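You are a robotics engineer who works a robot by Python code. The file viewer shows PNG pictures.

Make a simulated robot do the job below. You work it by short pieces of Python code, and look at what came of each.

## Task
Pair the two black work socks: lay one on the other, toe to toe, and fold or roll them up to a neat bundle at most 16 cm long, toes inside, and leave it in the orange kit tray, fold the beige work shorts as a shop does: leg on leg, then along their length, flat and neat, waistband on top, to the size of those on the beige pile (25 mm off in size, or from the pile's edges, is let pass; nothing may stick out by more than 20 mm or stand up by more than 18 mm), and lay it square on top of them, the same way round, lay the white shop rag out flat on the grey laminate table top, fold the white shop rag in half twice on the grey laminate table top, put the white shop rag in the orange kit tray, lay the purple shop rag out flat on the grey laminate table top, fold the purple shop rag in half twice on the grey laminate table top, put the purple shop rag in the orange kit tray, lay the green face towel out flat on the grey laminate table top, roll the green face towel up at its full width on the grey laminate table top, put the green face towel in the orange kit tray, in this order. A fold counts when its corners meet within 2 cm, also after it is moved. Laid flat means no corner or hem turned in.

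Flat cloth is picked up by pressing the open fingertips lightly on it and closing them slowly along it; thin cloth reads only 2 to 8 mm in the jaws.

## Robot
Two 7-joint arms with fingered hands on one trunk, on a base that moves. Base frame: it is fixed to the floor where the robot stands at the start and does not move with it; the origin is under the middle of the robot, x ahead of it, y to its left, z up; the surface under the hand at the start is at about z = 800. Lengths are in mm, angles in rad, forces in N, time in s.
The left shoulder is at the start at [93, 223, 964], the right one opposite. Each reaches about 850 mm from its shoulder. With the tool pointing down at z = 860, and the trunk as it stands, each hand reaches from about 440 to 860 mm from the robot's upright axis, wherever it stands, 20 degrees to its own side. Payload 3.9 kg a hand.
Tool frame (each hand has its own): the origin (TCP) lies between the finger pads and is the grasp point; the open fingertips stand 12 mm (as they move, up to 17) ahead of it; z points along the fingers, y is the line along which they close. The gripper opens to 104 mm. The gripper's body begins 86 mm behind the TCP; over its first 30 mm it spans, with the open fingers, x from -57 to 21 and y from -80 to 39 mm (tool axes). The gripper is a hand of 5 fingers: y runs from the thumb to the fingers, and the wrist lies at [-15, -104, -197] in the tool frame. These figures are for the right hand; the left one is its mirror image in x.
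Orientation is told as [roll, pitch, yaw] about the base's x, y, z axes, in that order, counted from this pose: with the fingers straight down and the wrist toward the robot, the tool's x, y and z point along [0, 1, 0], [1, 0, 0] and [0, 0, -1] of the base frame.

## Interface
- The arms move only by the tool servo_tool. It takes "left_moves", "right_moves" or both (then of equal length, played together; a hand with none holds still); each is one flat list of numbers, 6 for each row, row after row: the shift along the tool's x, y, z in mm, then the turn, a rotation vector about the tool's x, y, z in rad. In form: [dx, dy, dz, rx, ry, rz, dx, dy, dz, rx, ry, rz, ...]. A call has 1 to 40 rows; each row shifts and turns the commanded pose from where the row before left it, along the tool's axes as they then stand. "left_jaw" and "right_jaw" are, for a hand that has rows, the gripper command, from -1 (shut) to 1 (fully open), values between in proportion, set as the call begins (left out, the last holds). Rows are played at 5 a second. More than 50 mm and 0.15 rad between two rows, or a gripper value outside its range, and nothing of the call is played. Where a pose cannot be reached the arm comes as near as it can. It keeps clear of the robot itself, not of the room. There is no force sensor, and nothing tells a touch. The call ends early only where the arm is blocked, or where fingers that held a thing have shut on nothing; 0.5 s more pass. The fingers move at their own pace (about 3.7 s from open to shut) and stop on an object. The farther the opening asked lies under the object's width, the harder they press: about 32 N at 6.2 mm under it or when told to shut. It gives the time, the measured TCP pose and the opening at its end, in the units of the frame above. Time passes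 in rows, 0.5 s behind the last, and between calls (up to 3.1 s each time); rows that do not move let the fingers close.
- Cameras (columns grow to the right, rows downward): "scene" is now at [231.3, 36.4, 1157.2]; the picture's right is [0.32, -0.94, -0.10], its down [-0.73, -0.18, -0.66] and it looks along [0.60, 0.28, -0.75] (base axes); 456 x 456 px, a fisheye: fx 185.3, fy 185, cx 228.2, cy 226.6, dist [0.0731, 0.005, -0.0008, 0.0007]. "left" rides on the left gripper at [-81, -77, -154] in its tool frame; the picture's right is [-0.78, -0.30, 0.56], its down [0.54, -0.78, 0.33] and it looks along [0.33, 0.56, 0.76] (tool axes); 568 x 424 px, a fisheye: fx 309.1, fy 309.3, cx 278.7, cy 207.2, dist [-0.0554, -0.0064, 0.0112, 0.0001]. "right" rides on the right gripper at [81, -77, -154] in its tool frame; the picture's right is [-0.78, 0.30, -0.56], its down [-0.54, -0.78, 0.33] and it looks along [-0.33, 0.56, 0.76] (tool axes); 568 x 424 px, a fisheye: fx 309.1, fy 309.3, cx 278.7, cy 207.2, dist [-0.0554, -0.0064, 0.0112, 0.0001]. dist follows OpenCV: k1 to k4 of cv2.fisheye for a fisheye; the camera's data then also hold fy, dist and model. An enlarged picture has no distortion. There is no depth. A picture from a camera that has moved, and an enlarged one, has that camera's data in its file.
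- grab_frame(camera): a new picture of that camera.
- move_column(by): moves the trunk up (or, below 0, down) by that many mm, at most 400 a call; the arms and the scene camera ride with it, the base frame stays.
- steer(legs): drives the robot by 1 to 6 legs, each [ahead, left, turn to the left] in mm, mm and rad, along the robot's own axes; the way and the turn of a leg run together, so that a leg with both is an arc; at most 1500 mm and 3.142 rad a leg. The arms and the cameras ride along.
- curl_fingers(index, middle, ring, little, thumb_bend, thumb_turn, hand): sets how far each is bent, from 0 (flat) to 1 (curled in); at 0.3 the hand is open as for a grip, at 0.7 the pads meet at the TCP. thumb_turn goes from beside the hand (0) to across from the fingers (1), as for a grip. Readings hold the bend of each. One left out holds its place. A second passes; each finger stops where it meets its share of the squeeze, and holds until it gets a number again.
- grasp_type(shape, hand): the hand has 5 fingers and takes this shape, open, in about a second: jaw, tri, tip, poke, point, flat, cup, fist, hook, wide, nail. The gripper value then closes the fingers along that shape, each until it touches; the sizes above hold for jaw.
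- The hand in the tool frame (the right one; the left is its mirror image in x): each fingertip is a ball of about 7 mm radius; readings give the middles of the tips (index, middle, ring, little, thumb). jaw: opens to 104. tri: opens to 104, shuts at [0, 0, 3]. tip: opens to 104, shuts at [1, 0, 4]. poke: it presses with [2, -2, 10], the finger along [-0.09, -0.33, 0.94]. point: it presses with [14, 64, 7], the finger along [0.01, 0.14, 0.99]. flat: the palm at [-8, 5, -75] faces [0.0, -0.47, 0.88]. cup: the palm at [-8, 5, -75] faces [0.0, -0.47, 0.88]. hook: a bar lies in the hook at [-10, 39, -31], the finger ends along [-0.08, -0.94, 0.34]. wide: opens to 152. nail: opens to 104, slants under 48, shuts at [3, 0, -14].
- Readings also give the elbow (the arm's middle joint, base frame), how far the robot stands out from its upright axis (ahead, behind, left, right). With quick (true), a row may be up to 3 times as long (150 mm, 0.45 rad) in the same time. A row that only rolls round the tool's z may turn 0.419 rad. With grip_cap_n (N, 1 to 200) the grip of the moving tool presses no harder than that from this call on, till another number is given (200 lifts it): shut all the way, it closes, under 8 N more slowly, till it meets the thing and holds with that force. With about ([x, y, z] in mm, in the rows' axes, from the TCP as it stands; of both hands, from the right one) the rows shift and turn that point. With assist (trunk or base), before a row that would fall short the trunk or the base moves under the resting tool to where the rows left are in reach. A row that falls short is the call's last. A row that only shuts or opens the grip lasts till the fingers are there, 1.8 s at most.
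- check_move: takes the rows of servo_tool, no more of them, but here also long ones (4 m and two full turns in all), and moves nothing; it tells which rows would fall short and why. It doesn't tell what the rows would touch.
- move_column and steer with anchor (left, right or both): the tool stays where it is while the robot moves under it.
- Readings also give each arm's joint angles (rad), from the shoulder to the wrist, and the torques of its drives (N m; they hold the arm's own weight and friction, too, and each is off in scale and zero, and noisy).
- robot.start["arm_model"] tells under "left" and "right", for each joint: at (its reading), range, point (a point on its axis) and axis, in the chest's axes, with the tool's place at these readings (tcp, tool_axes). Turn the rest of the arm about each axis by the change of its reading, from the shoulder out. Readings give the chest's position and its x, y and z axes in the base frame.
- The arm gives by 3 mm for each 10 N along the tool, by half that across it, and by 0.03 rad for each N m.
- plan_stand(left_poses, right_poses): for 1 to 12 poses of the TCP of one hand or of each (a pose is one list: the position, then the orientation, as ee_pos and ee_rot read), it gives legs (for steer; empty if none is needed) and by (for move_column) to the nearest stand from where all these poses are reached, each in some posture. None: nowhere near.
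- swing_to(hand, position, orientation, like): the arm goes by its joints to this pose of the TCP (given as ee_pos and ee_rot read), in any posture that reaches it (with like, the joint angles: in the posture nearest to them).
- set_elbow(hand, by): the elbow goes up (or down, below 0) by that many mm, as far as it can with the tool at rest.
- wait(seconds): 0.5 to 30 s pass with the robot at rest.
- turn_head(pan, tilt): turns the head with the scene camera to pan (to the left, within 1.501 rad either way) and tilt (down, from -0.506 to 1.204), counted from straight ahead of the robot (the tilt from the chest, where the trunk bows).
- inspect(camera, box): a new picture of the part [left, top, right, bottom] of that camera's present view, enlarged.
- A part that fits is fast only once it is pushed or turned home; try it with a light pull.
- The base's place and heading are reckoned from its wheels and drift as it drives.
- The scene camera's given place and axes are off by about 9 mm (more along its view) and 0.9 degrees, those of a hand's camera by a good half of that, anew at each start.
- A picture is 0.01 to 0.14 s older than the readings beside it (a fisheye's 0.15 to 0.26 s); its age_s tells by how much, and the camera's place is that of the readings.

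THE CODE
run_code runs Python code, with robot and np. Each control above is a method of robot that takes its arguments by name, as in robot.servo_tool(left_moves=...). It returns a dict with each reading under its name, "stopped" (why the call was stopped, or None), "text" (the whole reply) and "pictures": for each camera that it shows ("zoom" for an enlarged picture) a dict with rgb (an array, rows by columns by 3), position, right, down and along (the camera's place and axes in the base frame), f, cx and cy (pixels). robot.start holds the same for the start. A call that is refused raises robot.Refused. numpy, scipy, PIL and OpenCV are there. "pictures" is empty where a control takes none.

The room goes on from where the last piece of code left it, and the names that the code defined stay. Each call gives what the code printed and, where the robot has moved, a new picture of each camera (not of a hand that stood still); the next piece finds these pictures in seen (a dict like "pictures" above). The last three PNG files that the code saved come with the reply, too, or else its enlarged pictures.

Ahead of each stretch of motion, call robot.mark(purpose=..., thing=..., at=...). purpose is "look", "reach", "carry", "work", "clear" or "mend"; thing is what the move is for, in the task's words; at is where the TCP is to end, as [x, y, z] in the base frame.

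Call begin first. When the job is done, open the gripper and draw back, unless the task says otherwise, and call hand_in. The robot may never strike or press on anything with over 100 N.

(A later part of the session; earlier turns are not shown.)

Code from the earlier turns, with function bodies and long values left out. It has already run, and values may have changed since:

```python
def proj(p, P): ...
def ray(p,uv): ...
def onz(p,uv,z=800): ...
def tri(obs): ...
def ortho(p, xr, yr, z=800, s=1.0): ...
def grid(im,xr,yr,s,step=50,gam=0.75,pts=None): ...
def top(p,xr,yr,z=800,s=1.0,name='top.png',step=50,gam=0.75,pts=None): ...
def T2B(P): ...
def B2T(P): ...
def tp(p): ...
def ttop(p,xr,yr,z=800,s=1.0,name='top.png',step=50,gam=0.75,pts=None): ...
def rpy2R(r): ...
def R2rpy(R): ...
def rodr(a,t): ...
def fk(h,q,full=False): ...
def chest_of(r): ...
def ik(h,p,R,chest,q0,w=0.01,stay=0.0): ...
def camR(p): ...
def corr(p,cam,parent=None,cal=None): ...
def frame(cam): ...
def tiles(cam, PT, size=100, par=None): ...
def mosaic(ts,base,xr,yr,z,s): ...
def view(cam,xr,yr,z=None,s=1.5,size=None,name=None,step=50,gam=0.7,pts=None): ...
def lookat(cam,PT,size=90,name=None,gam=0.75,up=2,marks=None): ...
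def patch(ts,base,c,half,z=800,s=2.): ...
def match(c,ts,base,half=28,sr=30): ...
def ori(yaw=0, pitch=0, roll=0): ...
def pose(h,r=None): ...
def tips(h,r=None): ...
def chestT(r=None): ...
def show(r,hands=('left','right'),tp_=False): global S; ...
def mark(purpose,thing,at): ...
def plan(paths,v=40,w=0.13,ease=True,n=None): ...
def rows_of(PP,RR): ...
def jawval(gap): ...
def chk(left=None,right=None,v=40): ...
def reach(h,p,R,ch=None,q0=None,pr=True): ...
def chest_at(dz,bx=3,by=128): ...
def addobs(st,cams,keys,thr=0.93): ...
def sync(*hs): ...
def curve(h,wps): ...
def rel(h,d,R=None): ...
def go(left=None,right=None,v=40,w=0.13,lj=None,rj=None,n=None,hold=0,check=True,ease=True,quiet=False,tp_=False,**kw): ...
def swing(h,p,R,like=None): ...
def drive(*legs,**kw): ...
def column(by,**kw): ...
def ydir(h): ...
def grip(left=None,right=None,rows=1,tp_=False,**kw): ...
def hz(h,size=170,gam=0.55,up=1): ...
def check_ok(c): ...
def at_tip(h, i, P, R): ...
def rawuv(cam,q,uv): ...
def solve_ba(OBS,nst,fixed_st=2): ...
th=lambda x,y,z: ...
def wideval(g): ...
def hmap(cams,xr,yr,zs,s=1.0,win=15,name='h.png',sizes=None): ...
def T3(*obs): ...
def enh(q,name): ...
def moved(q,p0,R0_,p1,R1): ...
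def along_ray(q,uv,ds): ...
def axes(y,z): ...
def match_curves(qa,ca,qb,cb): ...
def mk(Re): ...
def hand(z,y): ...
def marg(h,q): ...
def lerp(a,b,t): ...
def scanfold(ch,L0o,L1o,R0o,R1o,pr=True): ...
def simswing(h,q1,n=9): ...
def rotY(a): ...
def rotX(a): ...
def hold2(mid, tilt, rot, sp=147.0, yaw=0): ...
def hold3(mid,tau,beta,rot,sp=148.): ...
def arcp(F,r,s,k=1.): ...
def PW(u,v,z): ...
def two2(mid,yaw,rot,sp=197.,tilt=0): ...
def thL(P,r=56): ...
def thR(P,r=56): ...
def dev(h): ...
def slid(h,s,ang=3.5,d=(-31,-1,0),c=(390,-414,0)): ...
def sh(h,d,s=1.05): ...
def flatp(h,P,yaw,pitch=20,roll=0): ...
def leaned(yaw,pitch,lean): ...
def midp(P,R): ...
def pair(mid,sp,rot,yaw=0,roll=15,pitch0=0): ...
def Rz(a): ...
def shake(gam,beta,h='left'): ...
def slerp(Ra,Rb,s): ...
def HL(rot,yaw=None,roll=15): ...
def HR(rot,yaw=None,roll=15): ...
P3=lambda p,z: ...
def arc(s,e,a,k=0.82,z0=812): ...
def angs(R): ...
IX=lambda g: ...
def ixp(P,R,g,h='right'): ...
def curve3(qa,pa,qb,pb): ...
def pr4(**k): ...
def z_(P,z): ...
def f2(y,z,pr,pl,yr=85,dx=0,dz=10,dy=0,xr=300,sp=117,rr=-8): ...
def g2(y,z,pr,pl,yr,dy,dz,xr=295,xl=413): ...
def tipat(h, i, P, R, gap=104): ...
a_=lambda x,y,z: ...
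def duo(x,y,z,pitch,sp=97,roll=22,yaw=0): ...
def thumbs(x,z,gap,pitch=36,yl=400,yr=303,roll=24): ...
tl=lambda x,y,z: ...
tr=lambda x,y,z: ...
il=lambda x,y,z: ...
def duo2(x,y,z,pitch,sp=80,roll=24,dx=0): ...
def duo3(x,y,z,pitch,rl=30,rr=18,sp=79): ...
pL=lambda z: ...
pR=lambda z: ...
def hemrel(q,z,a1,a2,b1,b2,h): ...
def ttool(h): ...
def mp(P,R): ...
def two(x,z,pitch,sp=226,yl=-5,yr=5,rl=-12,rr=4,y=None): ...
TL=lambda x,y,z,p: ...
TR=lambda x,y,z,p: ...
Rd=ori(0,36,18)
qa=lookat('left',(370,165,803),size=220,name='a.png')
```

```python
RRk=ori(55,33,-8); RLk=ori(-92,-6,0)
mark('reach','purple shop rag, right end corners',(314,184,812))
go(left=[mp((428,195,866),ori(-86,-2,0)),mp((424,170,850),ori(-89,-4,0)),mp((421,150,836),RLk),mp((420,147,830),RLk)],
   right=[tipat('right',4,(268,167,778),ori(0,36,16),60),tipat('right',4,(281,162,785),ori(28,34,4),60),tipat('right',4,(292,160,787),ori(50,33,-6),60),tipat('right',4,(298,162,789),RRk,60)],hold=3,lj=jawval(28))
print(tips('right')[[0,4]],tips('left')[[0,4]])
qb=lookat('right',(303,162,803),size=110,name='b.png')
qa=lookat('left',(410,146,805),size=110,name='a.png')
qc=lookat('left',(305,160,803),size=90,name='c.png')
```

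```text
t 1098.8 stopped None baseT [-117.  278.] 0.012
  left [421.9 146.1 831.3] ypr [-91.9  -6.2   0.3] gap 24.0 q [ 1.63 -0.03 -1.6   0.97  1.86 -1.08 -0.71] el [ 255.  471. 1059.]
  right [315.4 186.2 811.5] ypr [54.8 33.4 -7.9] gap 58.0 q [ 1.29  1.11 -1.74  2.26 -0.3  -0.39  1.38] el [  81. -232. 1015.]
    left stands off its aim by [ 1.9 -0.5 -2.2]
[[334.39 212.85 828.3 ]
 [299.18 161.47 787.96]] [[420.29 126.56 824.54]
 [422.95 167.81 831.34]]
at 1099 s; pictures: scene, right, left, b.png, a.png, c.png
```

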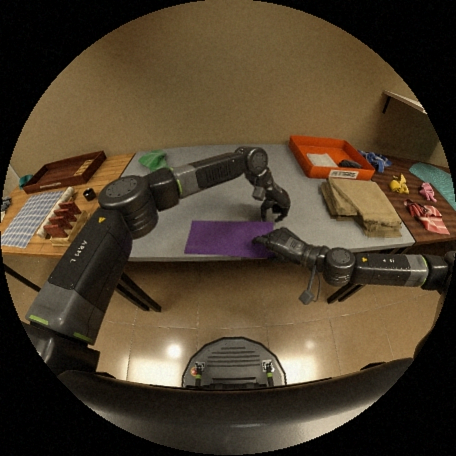

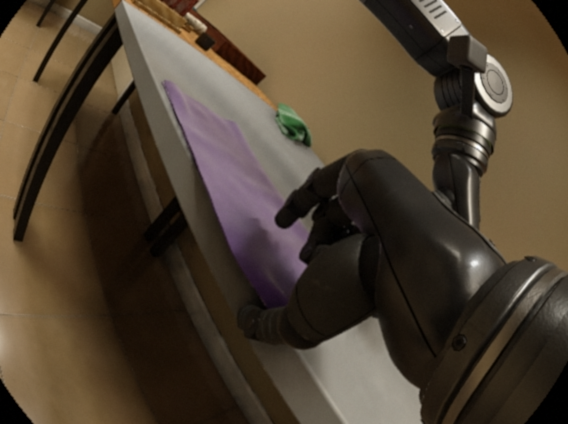

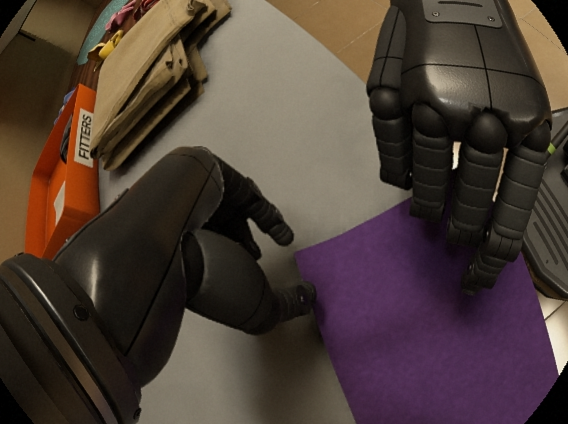

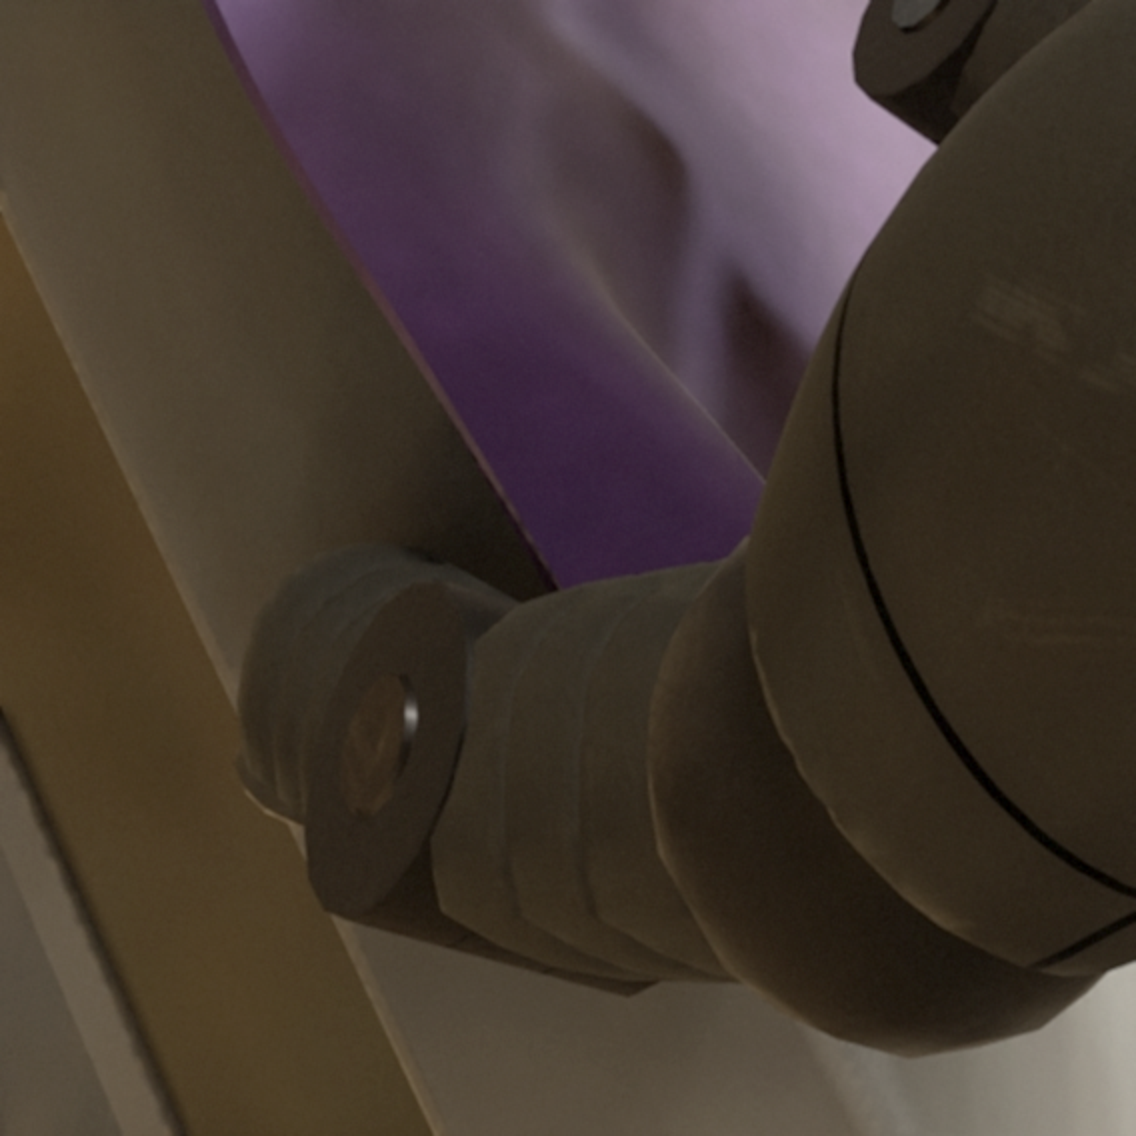

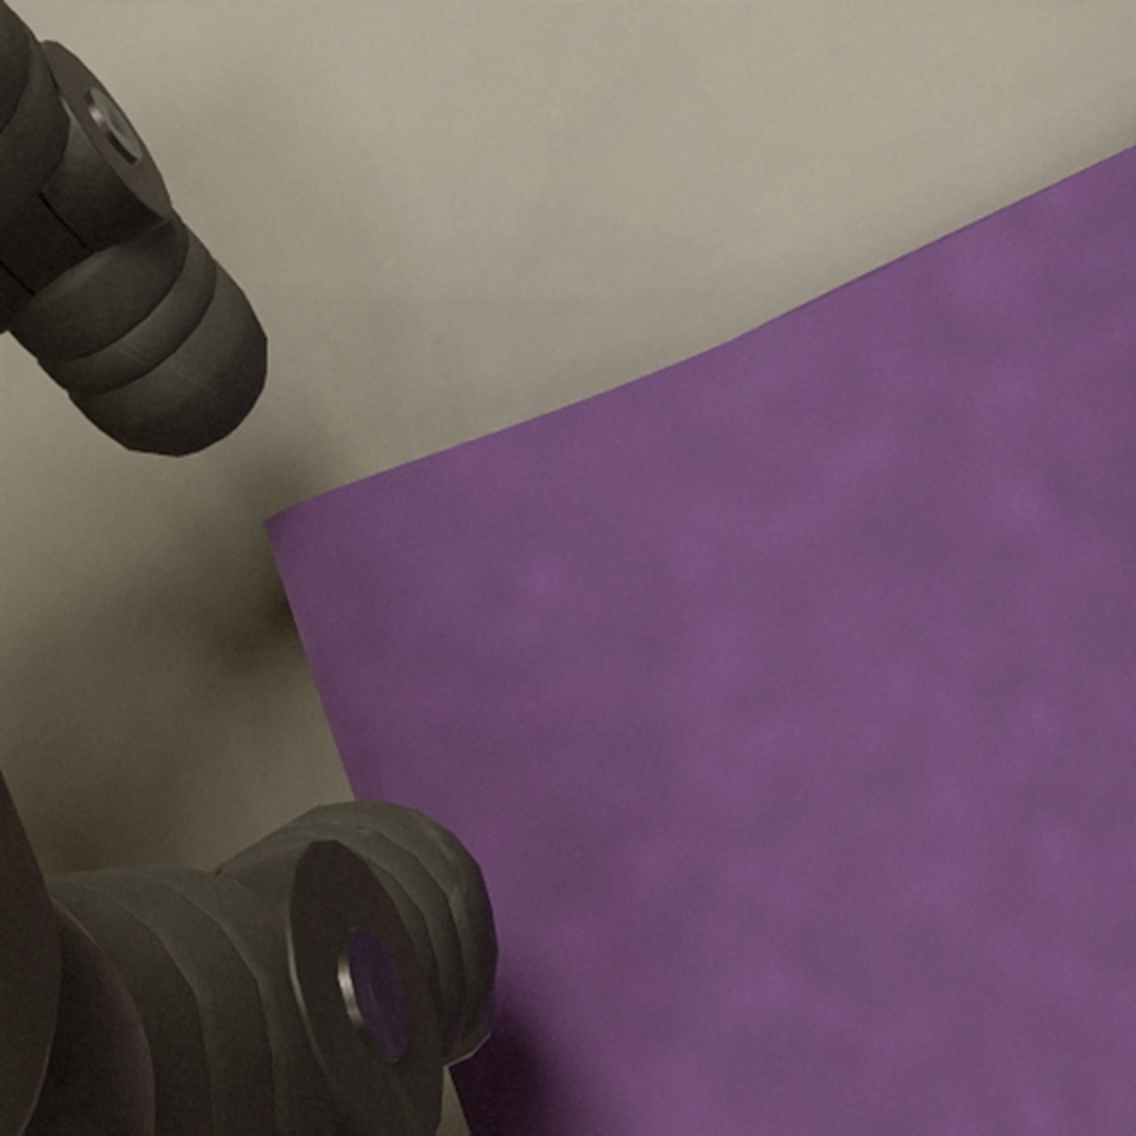

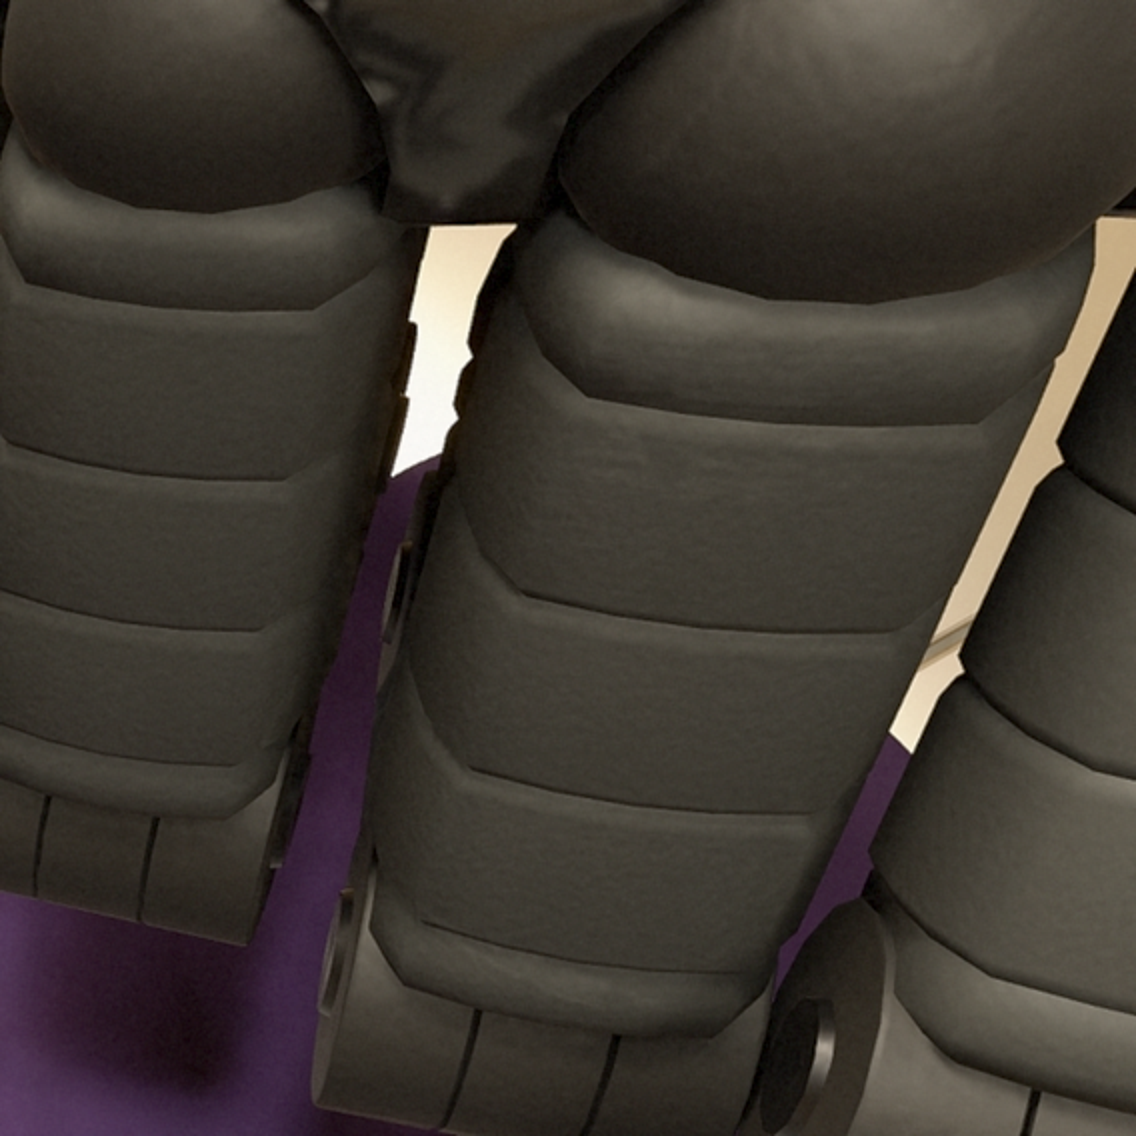

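```python
mark('work','purple shop rag, near right corner pair',(315,186,826))
go(right=[tipat('right',4,(299,162,797),RRk,60),tipat('right',4,(300.5,162,805),RRk,60)],n=5,hold=2)
print(tips('right')[[0,4]],dev('right')[0])
qb=lookat('right',(303,162,808),size=110,name='b.png')
qc=lookat('scene',(305,165,805),size=50,name='c.png')
```

```text
t 1100.3 stopped None baseT [-117.  278.] 0.012
  right [317.6 186.9 827.5] ypr [54.7 33.4 -7.9] gap 58.0 q [ 1.36  1.12 -1.77  2.28 -0.22 -0.39  1.34] el [  83. -233. 1025.]
[[336.61 213.51 844.3 ]
 [301.31 162.2  803.96]] [ 0.5  0.5 -0.1]
at 1100 s; pictures: scene, right, b.png, c.png
```

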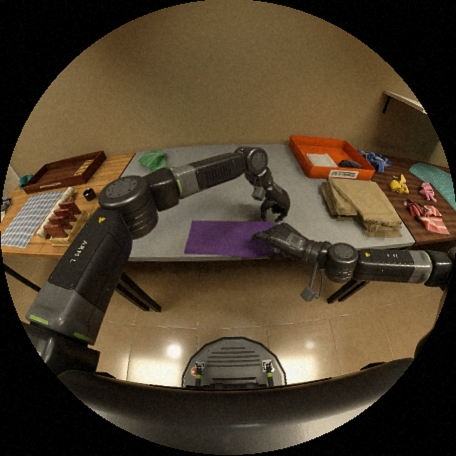

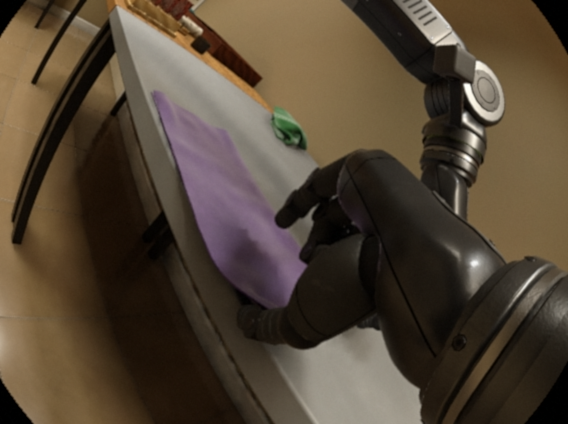

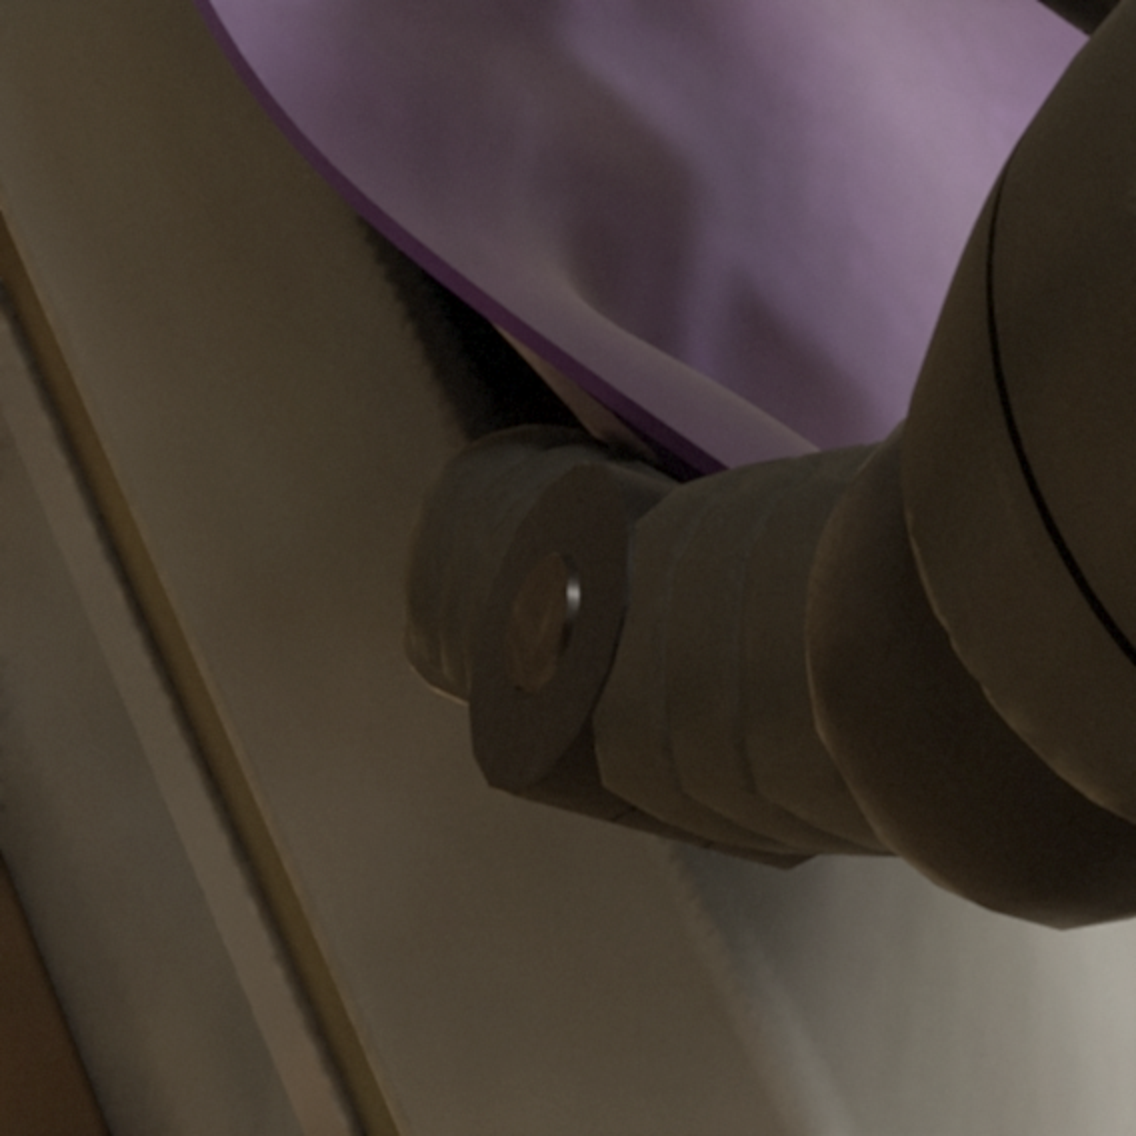

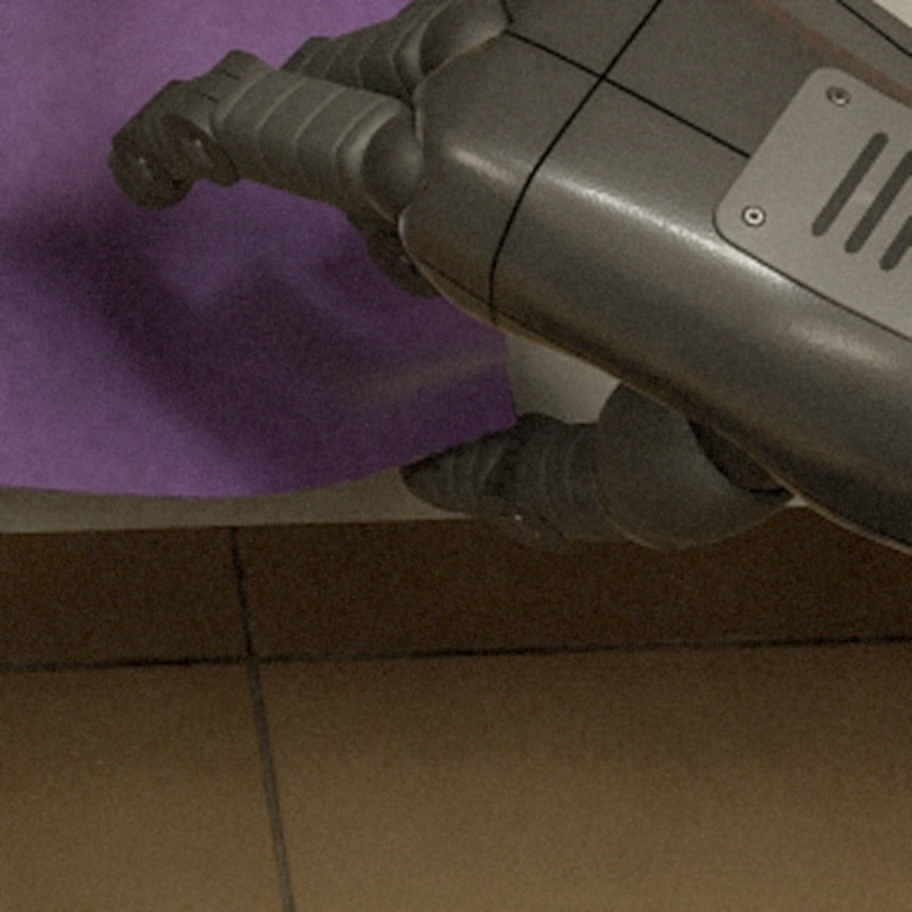

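```python
go(right=[tipat('right',4,(309,163,812),RRk,20)],n=7,hold=2,rj=jawval(20),ease=False,grip_cap_n=200)
print(tips('right')[[0,4]],dev('right')[0])
qb=lookat('right',(312,168,815),size=90,name='b.png')
qc=lookat('scene',(310,168,815),size=50,name='c.png')
qa=lookat('left',(312,168,815),size=90,name='a.png')
```

```text
t 1102.2 stopped None baseT [-117.  278.] 0.012
  right [317.3 173.5 824.1] ypr [54.7 33.4 -7.9] gap 18.3 q [ 1.33  1.16 -1.75  2.27 -0.25 -0.35  1.35] el [  70. -239. 1026.]
[[324.96 185.82 830.35]
 [309.69 161.86 811.98]] [ 1.4 -0.   0.3]
at 1102 s; pictures: scene, right, b.png, c.png, a.png
```

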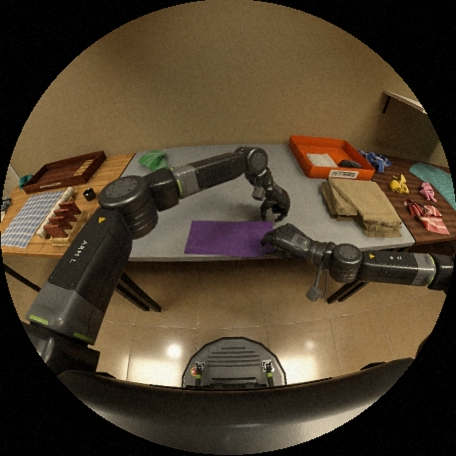

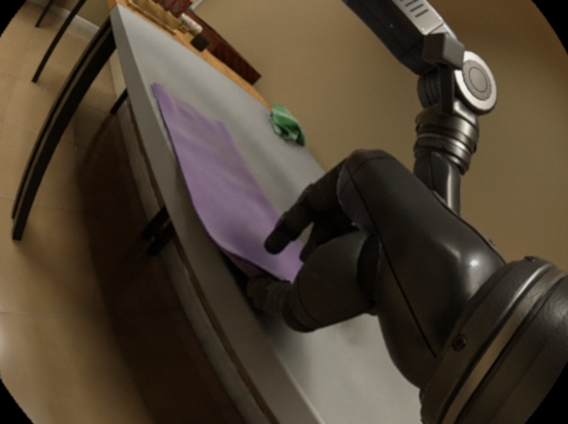

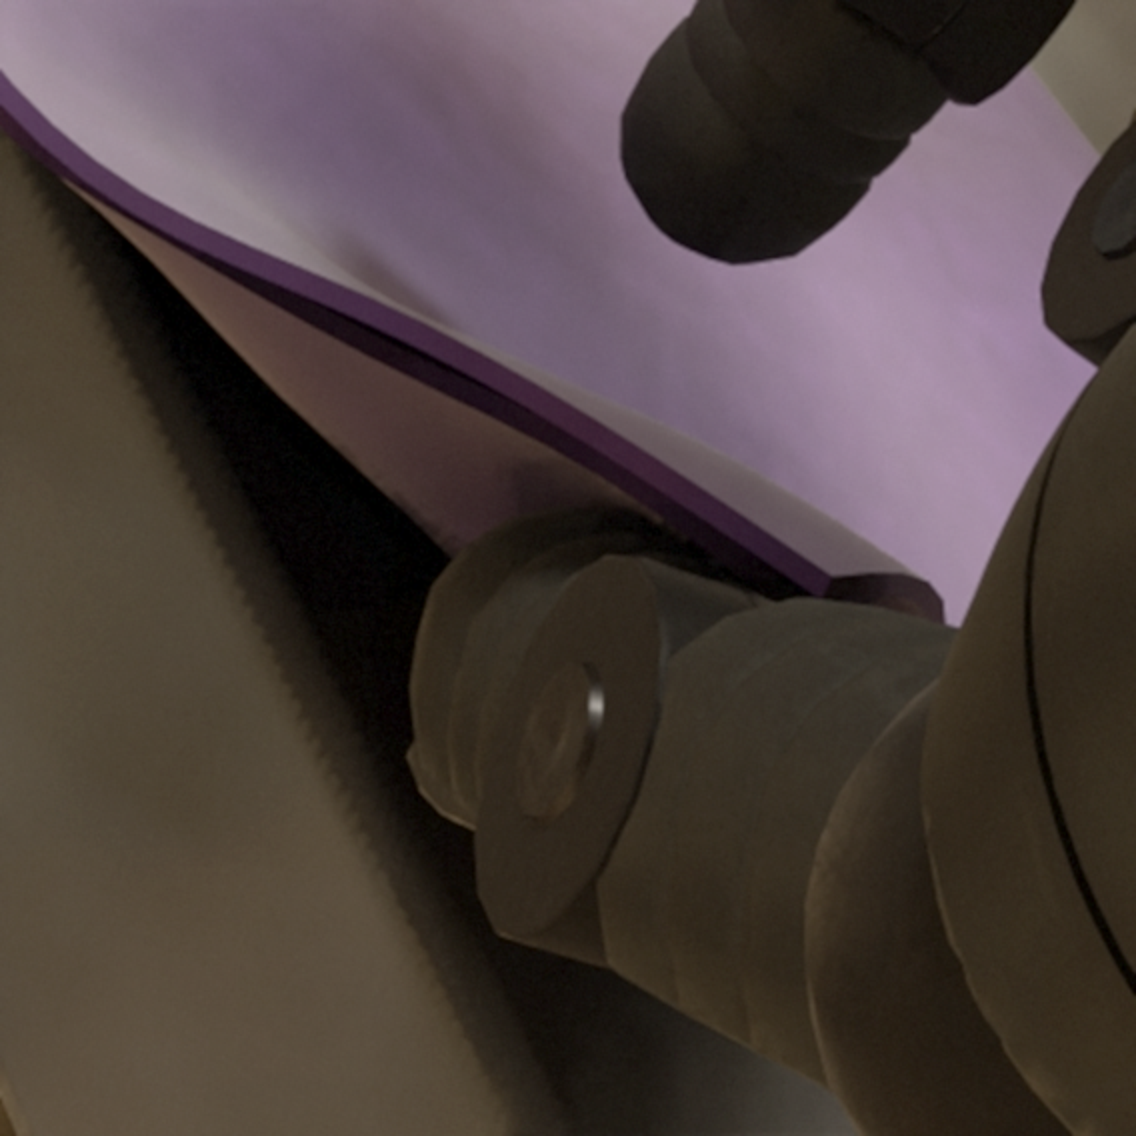

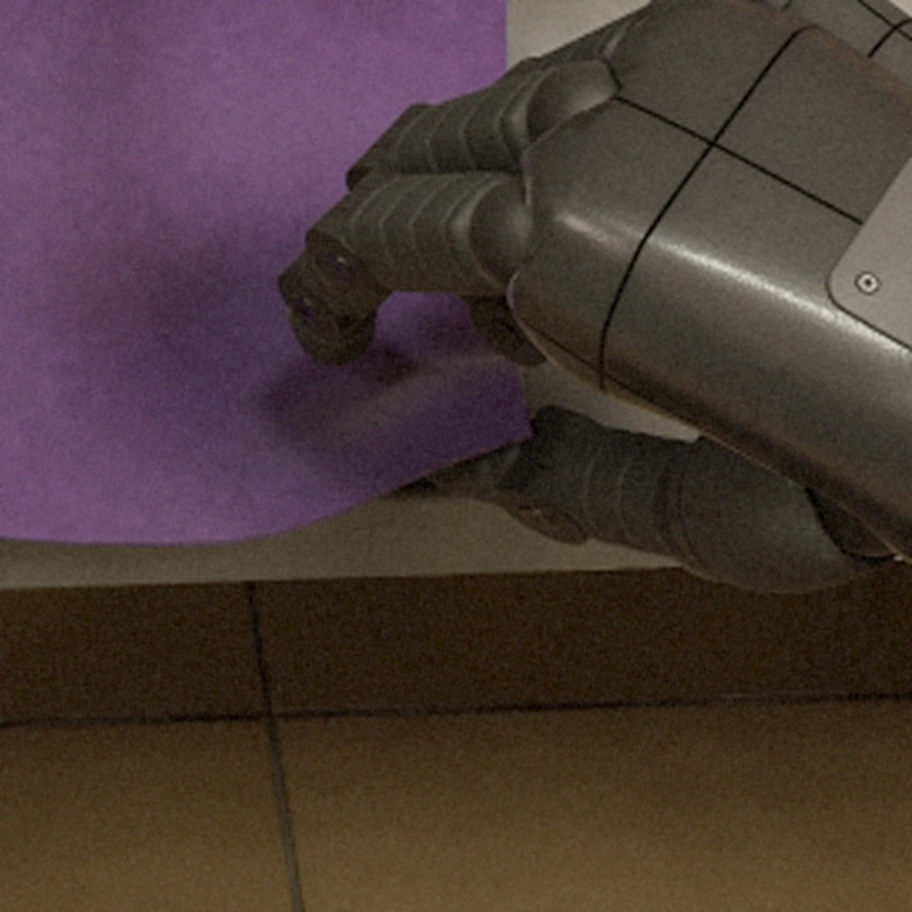

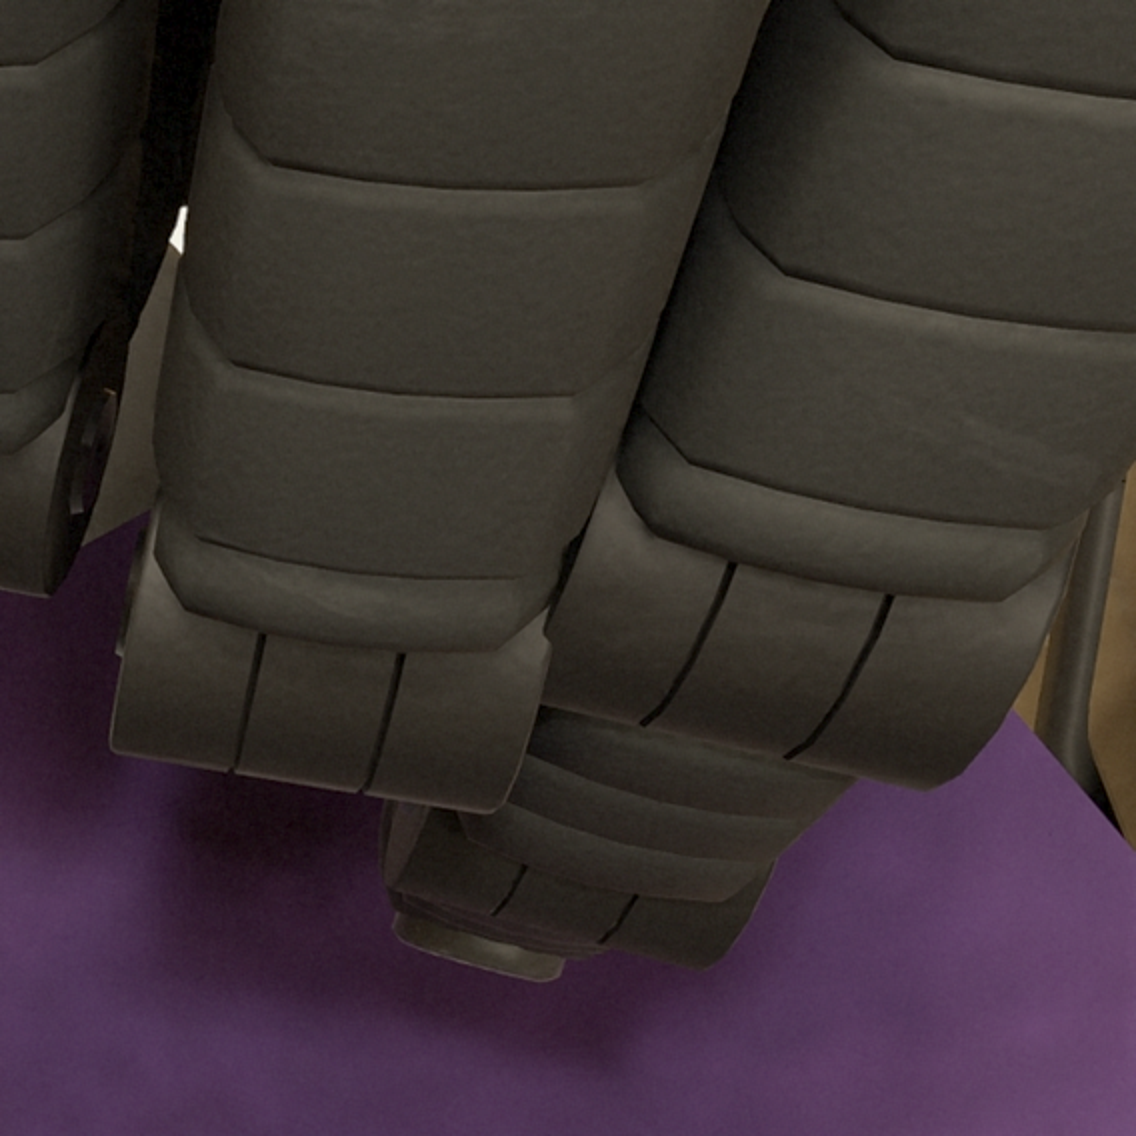

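```python
go(right=[tipat('right',4,(310.5,164,813),RRk,3)],n=4,hold=3,rj=-1,ease=False,grip_cap_n=9)
print(tips('right')[[0,4]],dev('right')[0])
qb=lookat('right',(312,168,815),size=90,name='b.png')
qc=lookat('scene',(420,150,810),size=60,name='c.png')
qa=lookat('left',(420,146,808),size=90,name='a.png')
```

```text
t 1104.1 stopped None baseT [-117.  278.] 0.012
  right [314.3 168.7 820.4] ypr [54.7 33.4 -7.9] gap 0.0 q [ 1.3   1.18 -1.73  2.27 -0.28 -0.33  1.36] el [  64. -242. 1024.]
[[318.34 175.79 820.06]
 [312.39 165.34 813.33]] [ 1.  -0.1  0.3]
at 1104 s; pictures: scene, right, b.png, c.png, a.png
```

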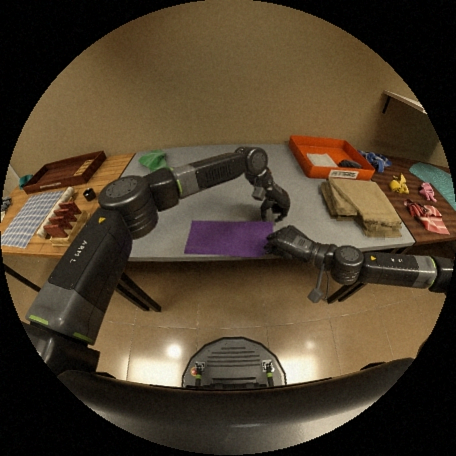

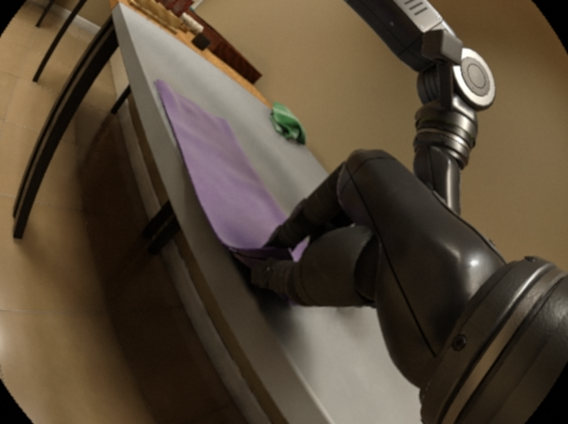

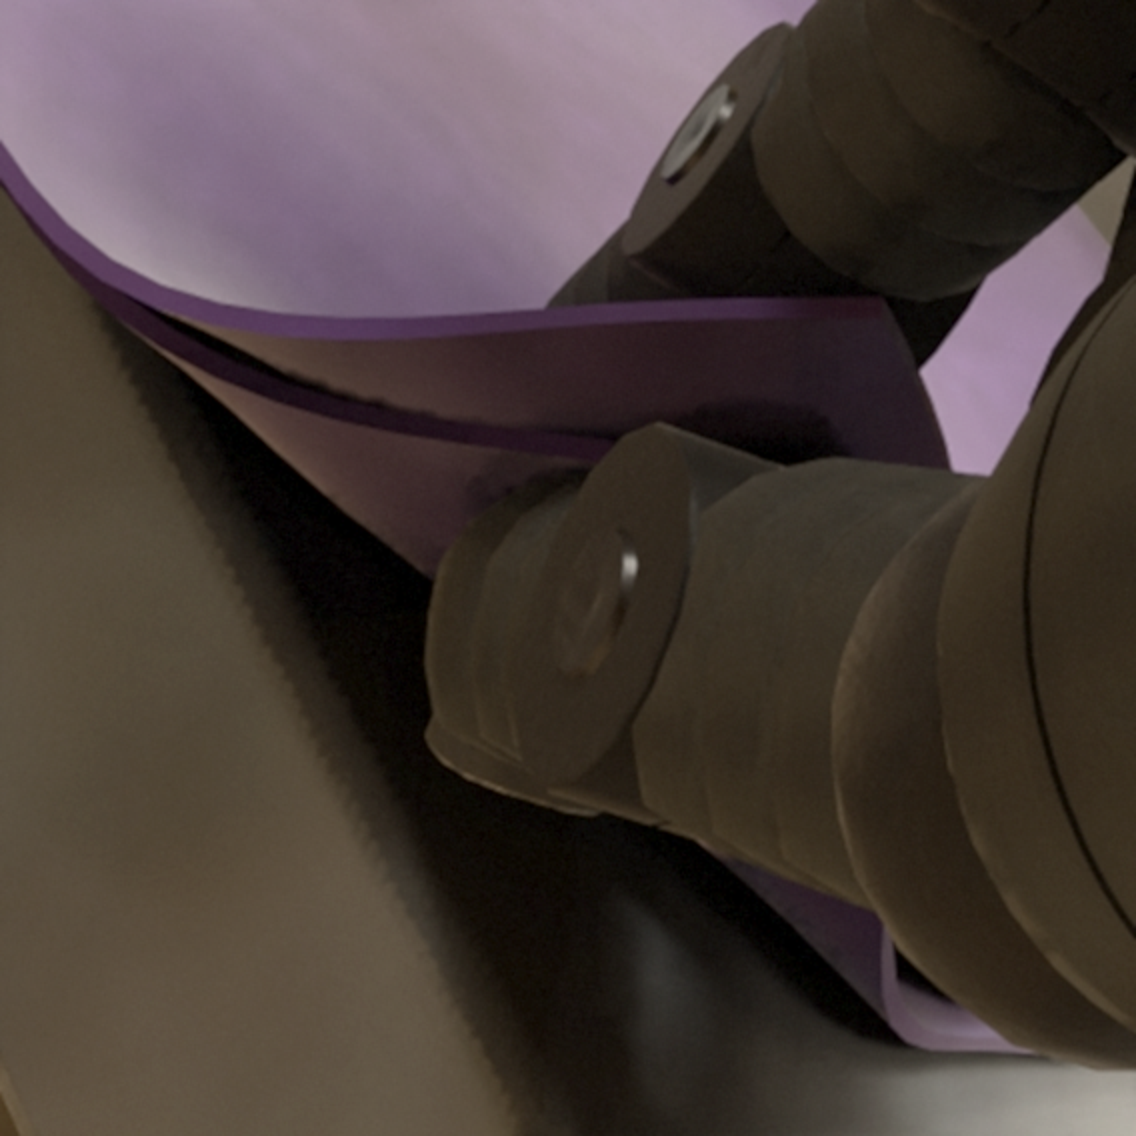

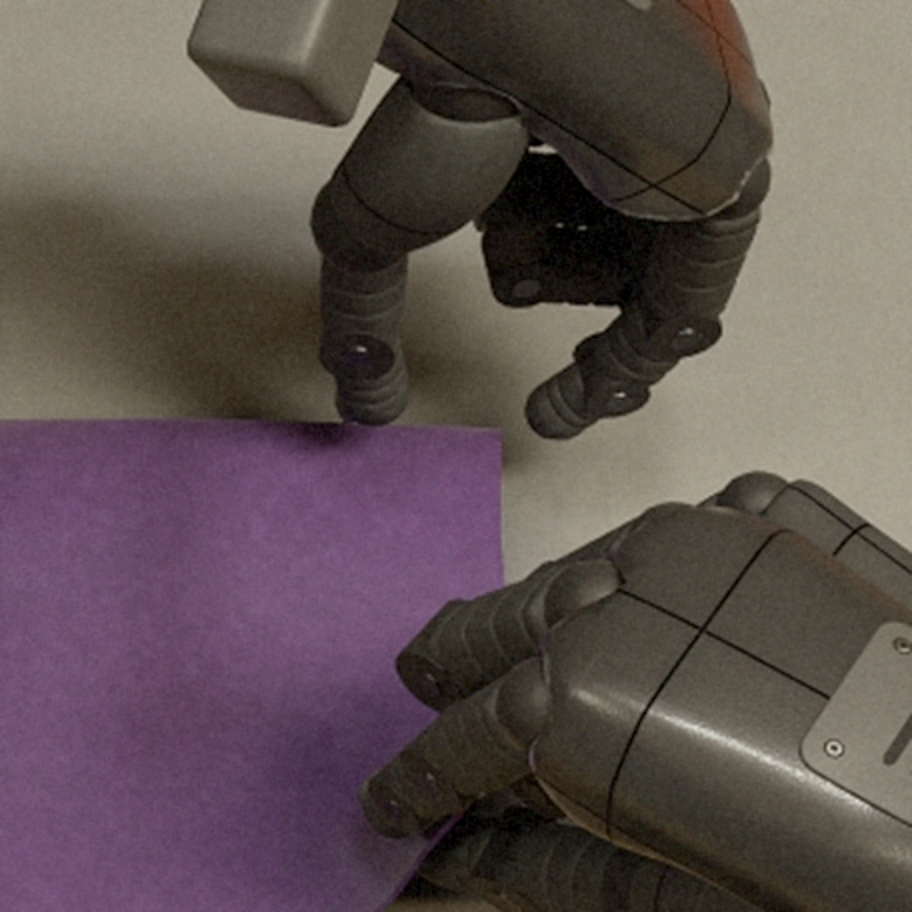

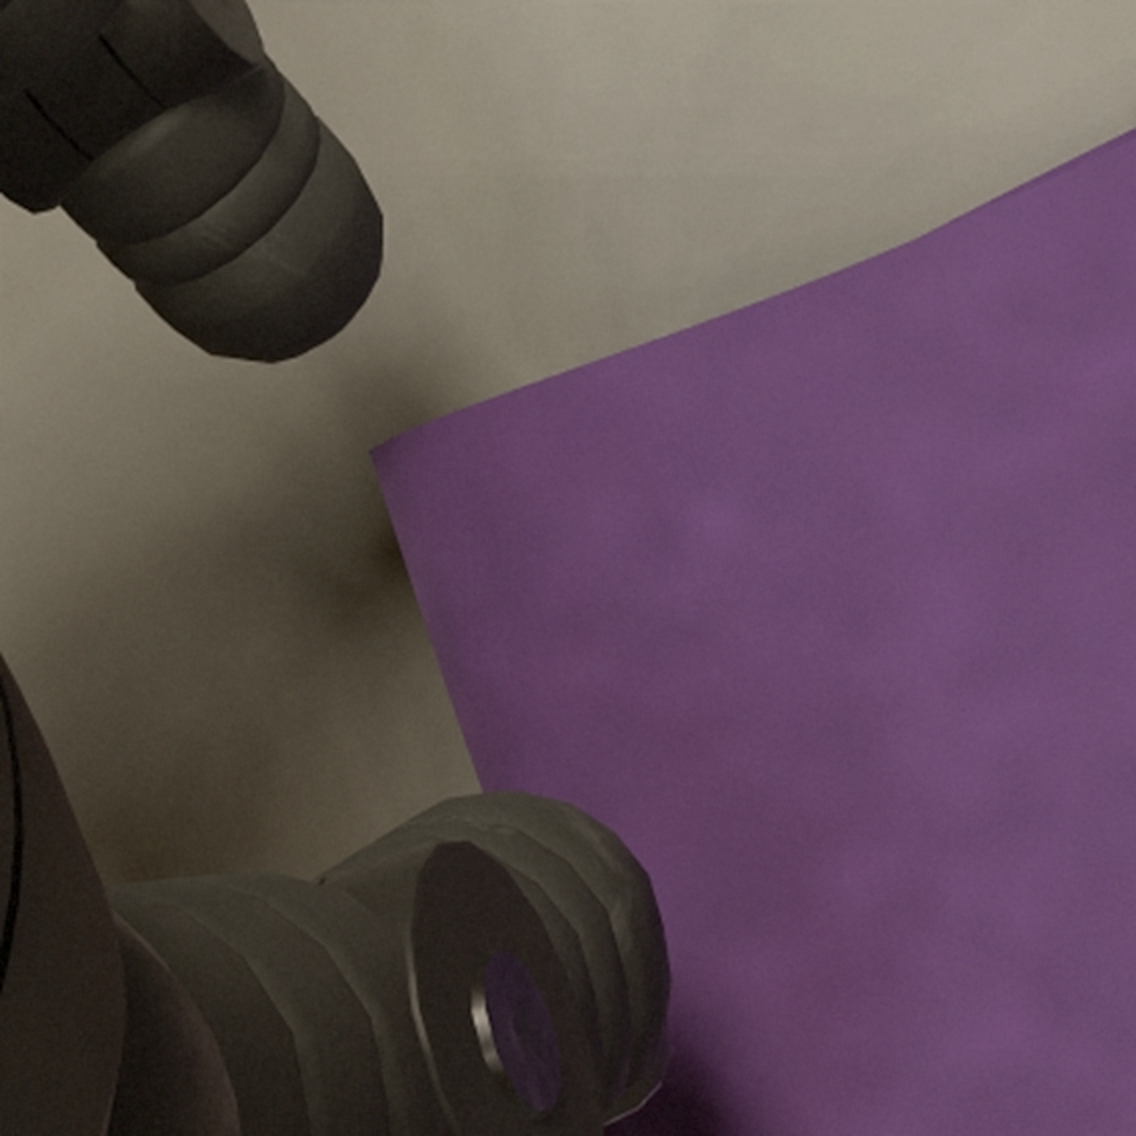

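```python
print(onz(qa,(370,452),808).round(1),onz(qa,(480,788),808).round(1),T3((qa,(370,452)),(qc,(501,429))))
mark('work','purple shop rag, far right corner',(421,150,811))
go(left=[mp((420,145,816),ori(-92,-4,0)),mp((420,144.5,808.2),ori(-92,-2,0))],n=4,hold=2,lj=jawval(27),grip_cap_n=200)
print(tips('left')[[0,4]],dev('left')[0])
qa=lookat('left',(420,146,808),size=90,name='a.png')
qc=lookat('scene',(420,150,810),size=50,name='c.png')
qb=lookat('right',(420,146,808),size=90,name='b.png')
```

```text
[424.8 137.8 814.9] [0.4 0.4]
[427.9 134.6 808. ] [430.5 154.8 808. ] [424.81 137.75 814.92]
t 1105.5 stopped None baseT [-117.  278.] 0.012
  left [421.7 143.5 812.9] ypr [-91.9  -1.7   0.3] gap 25.3 q [ 1.58  0.   -1.6   0.98  1.89 -1.   -0.76] el [ 253.  482. 1042.]
[[420.89 124.05 808.81]
 [422.75 165.16 811.25]] [ 1.7 -0.9  1.2]
at 1106 s; pictures: scene, left, a.png, c.png, b.png
```

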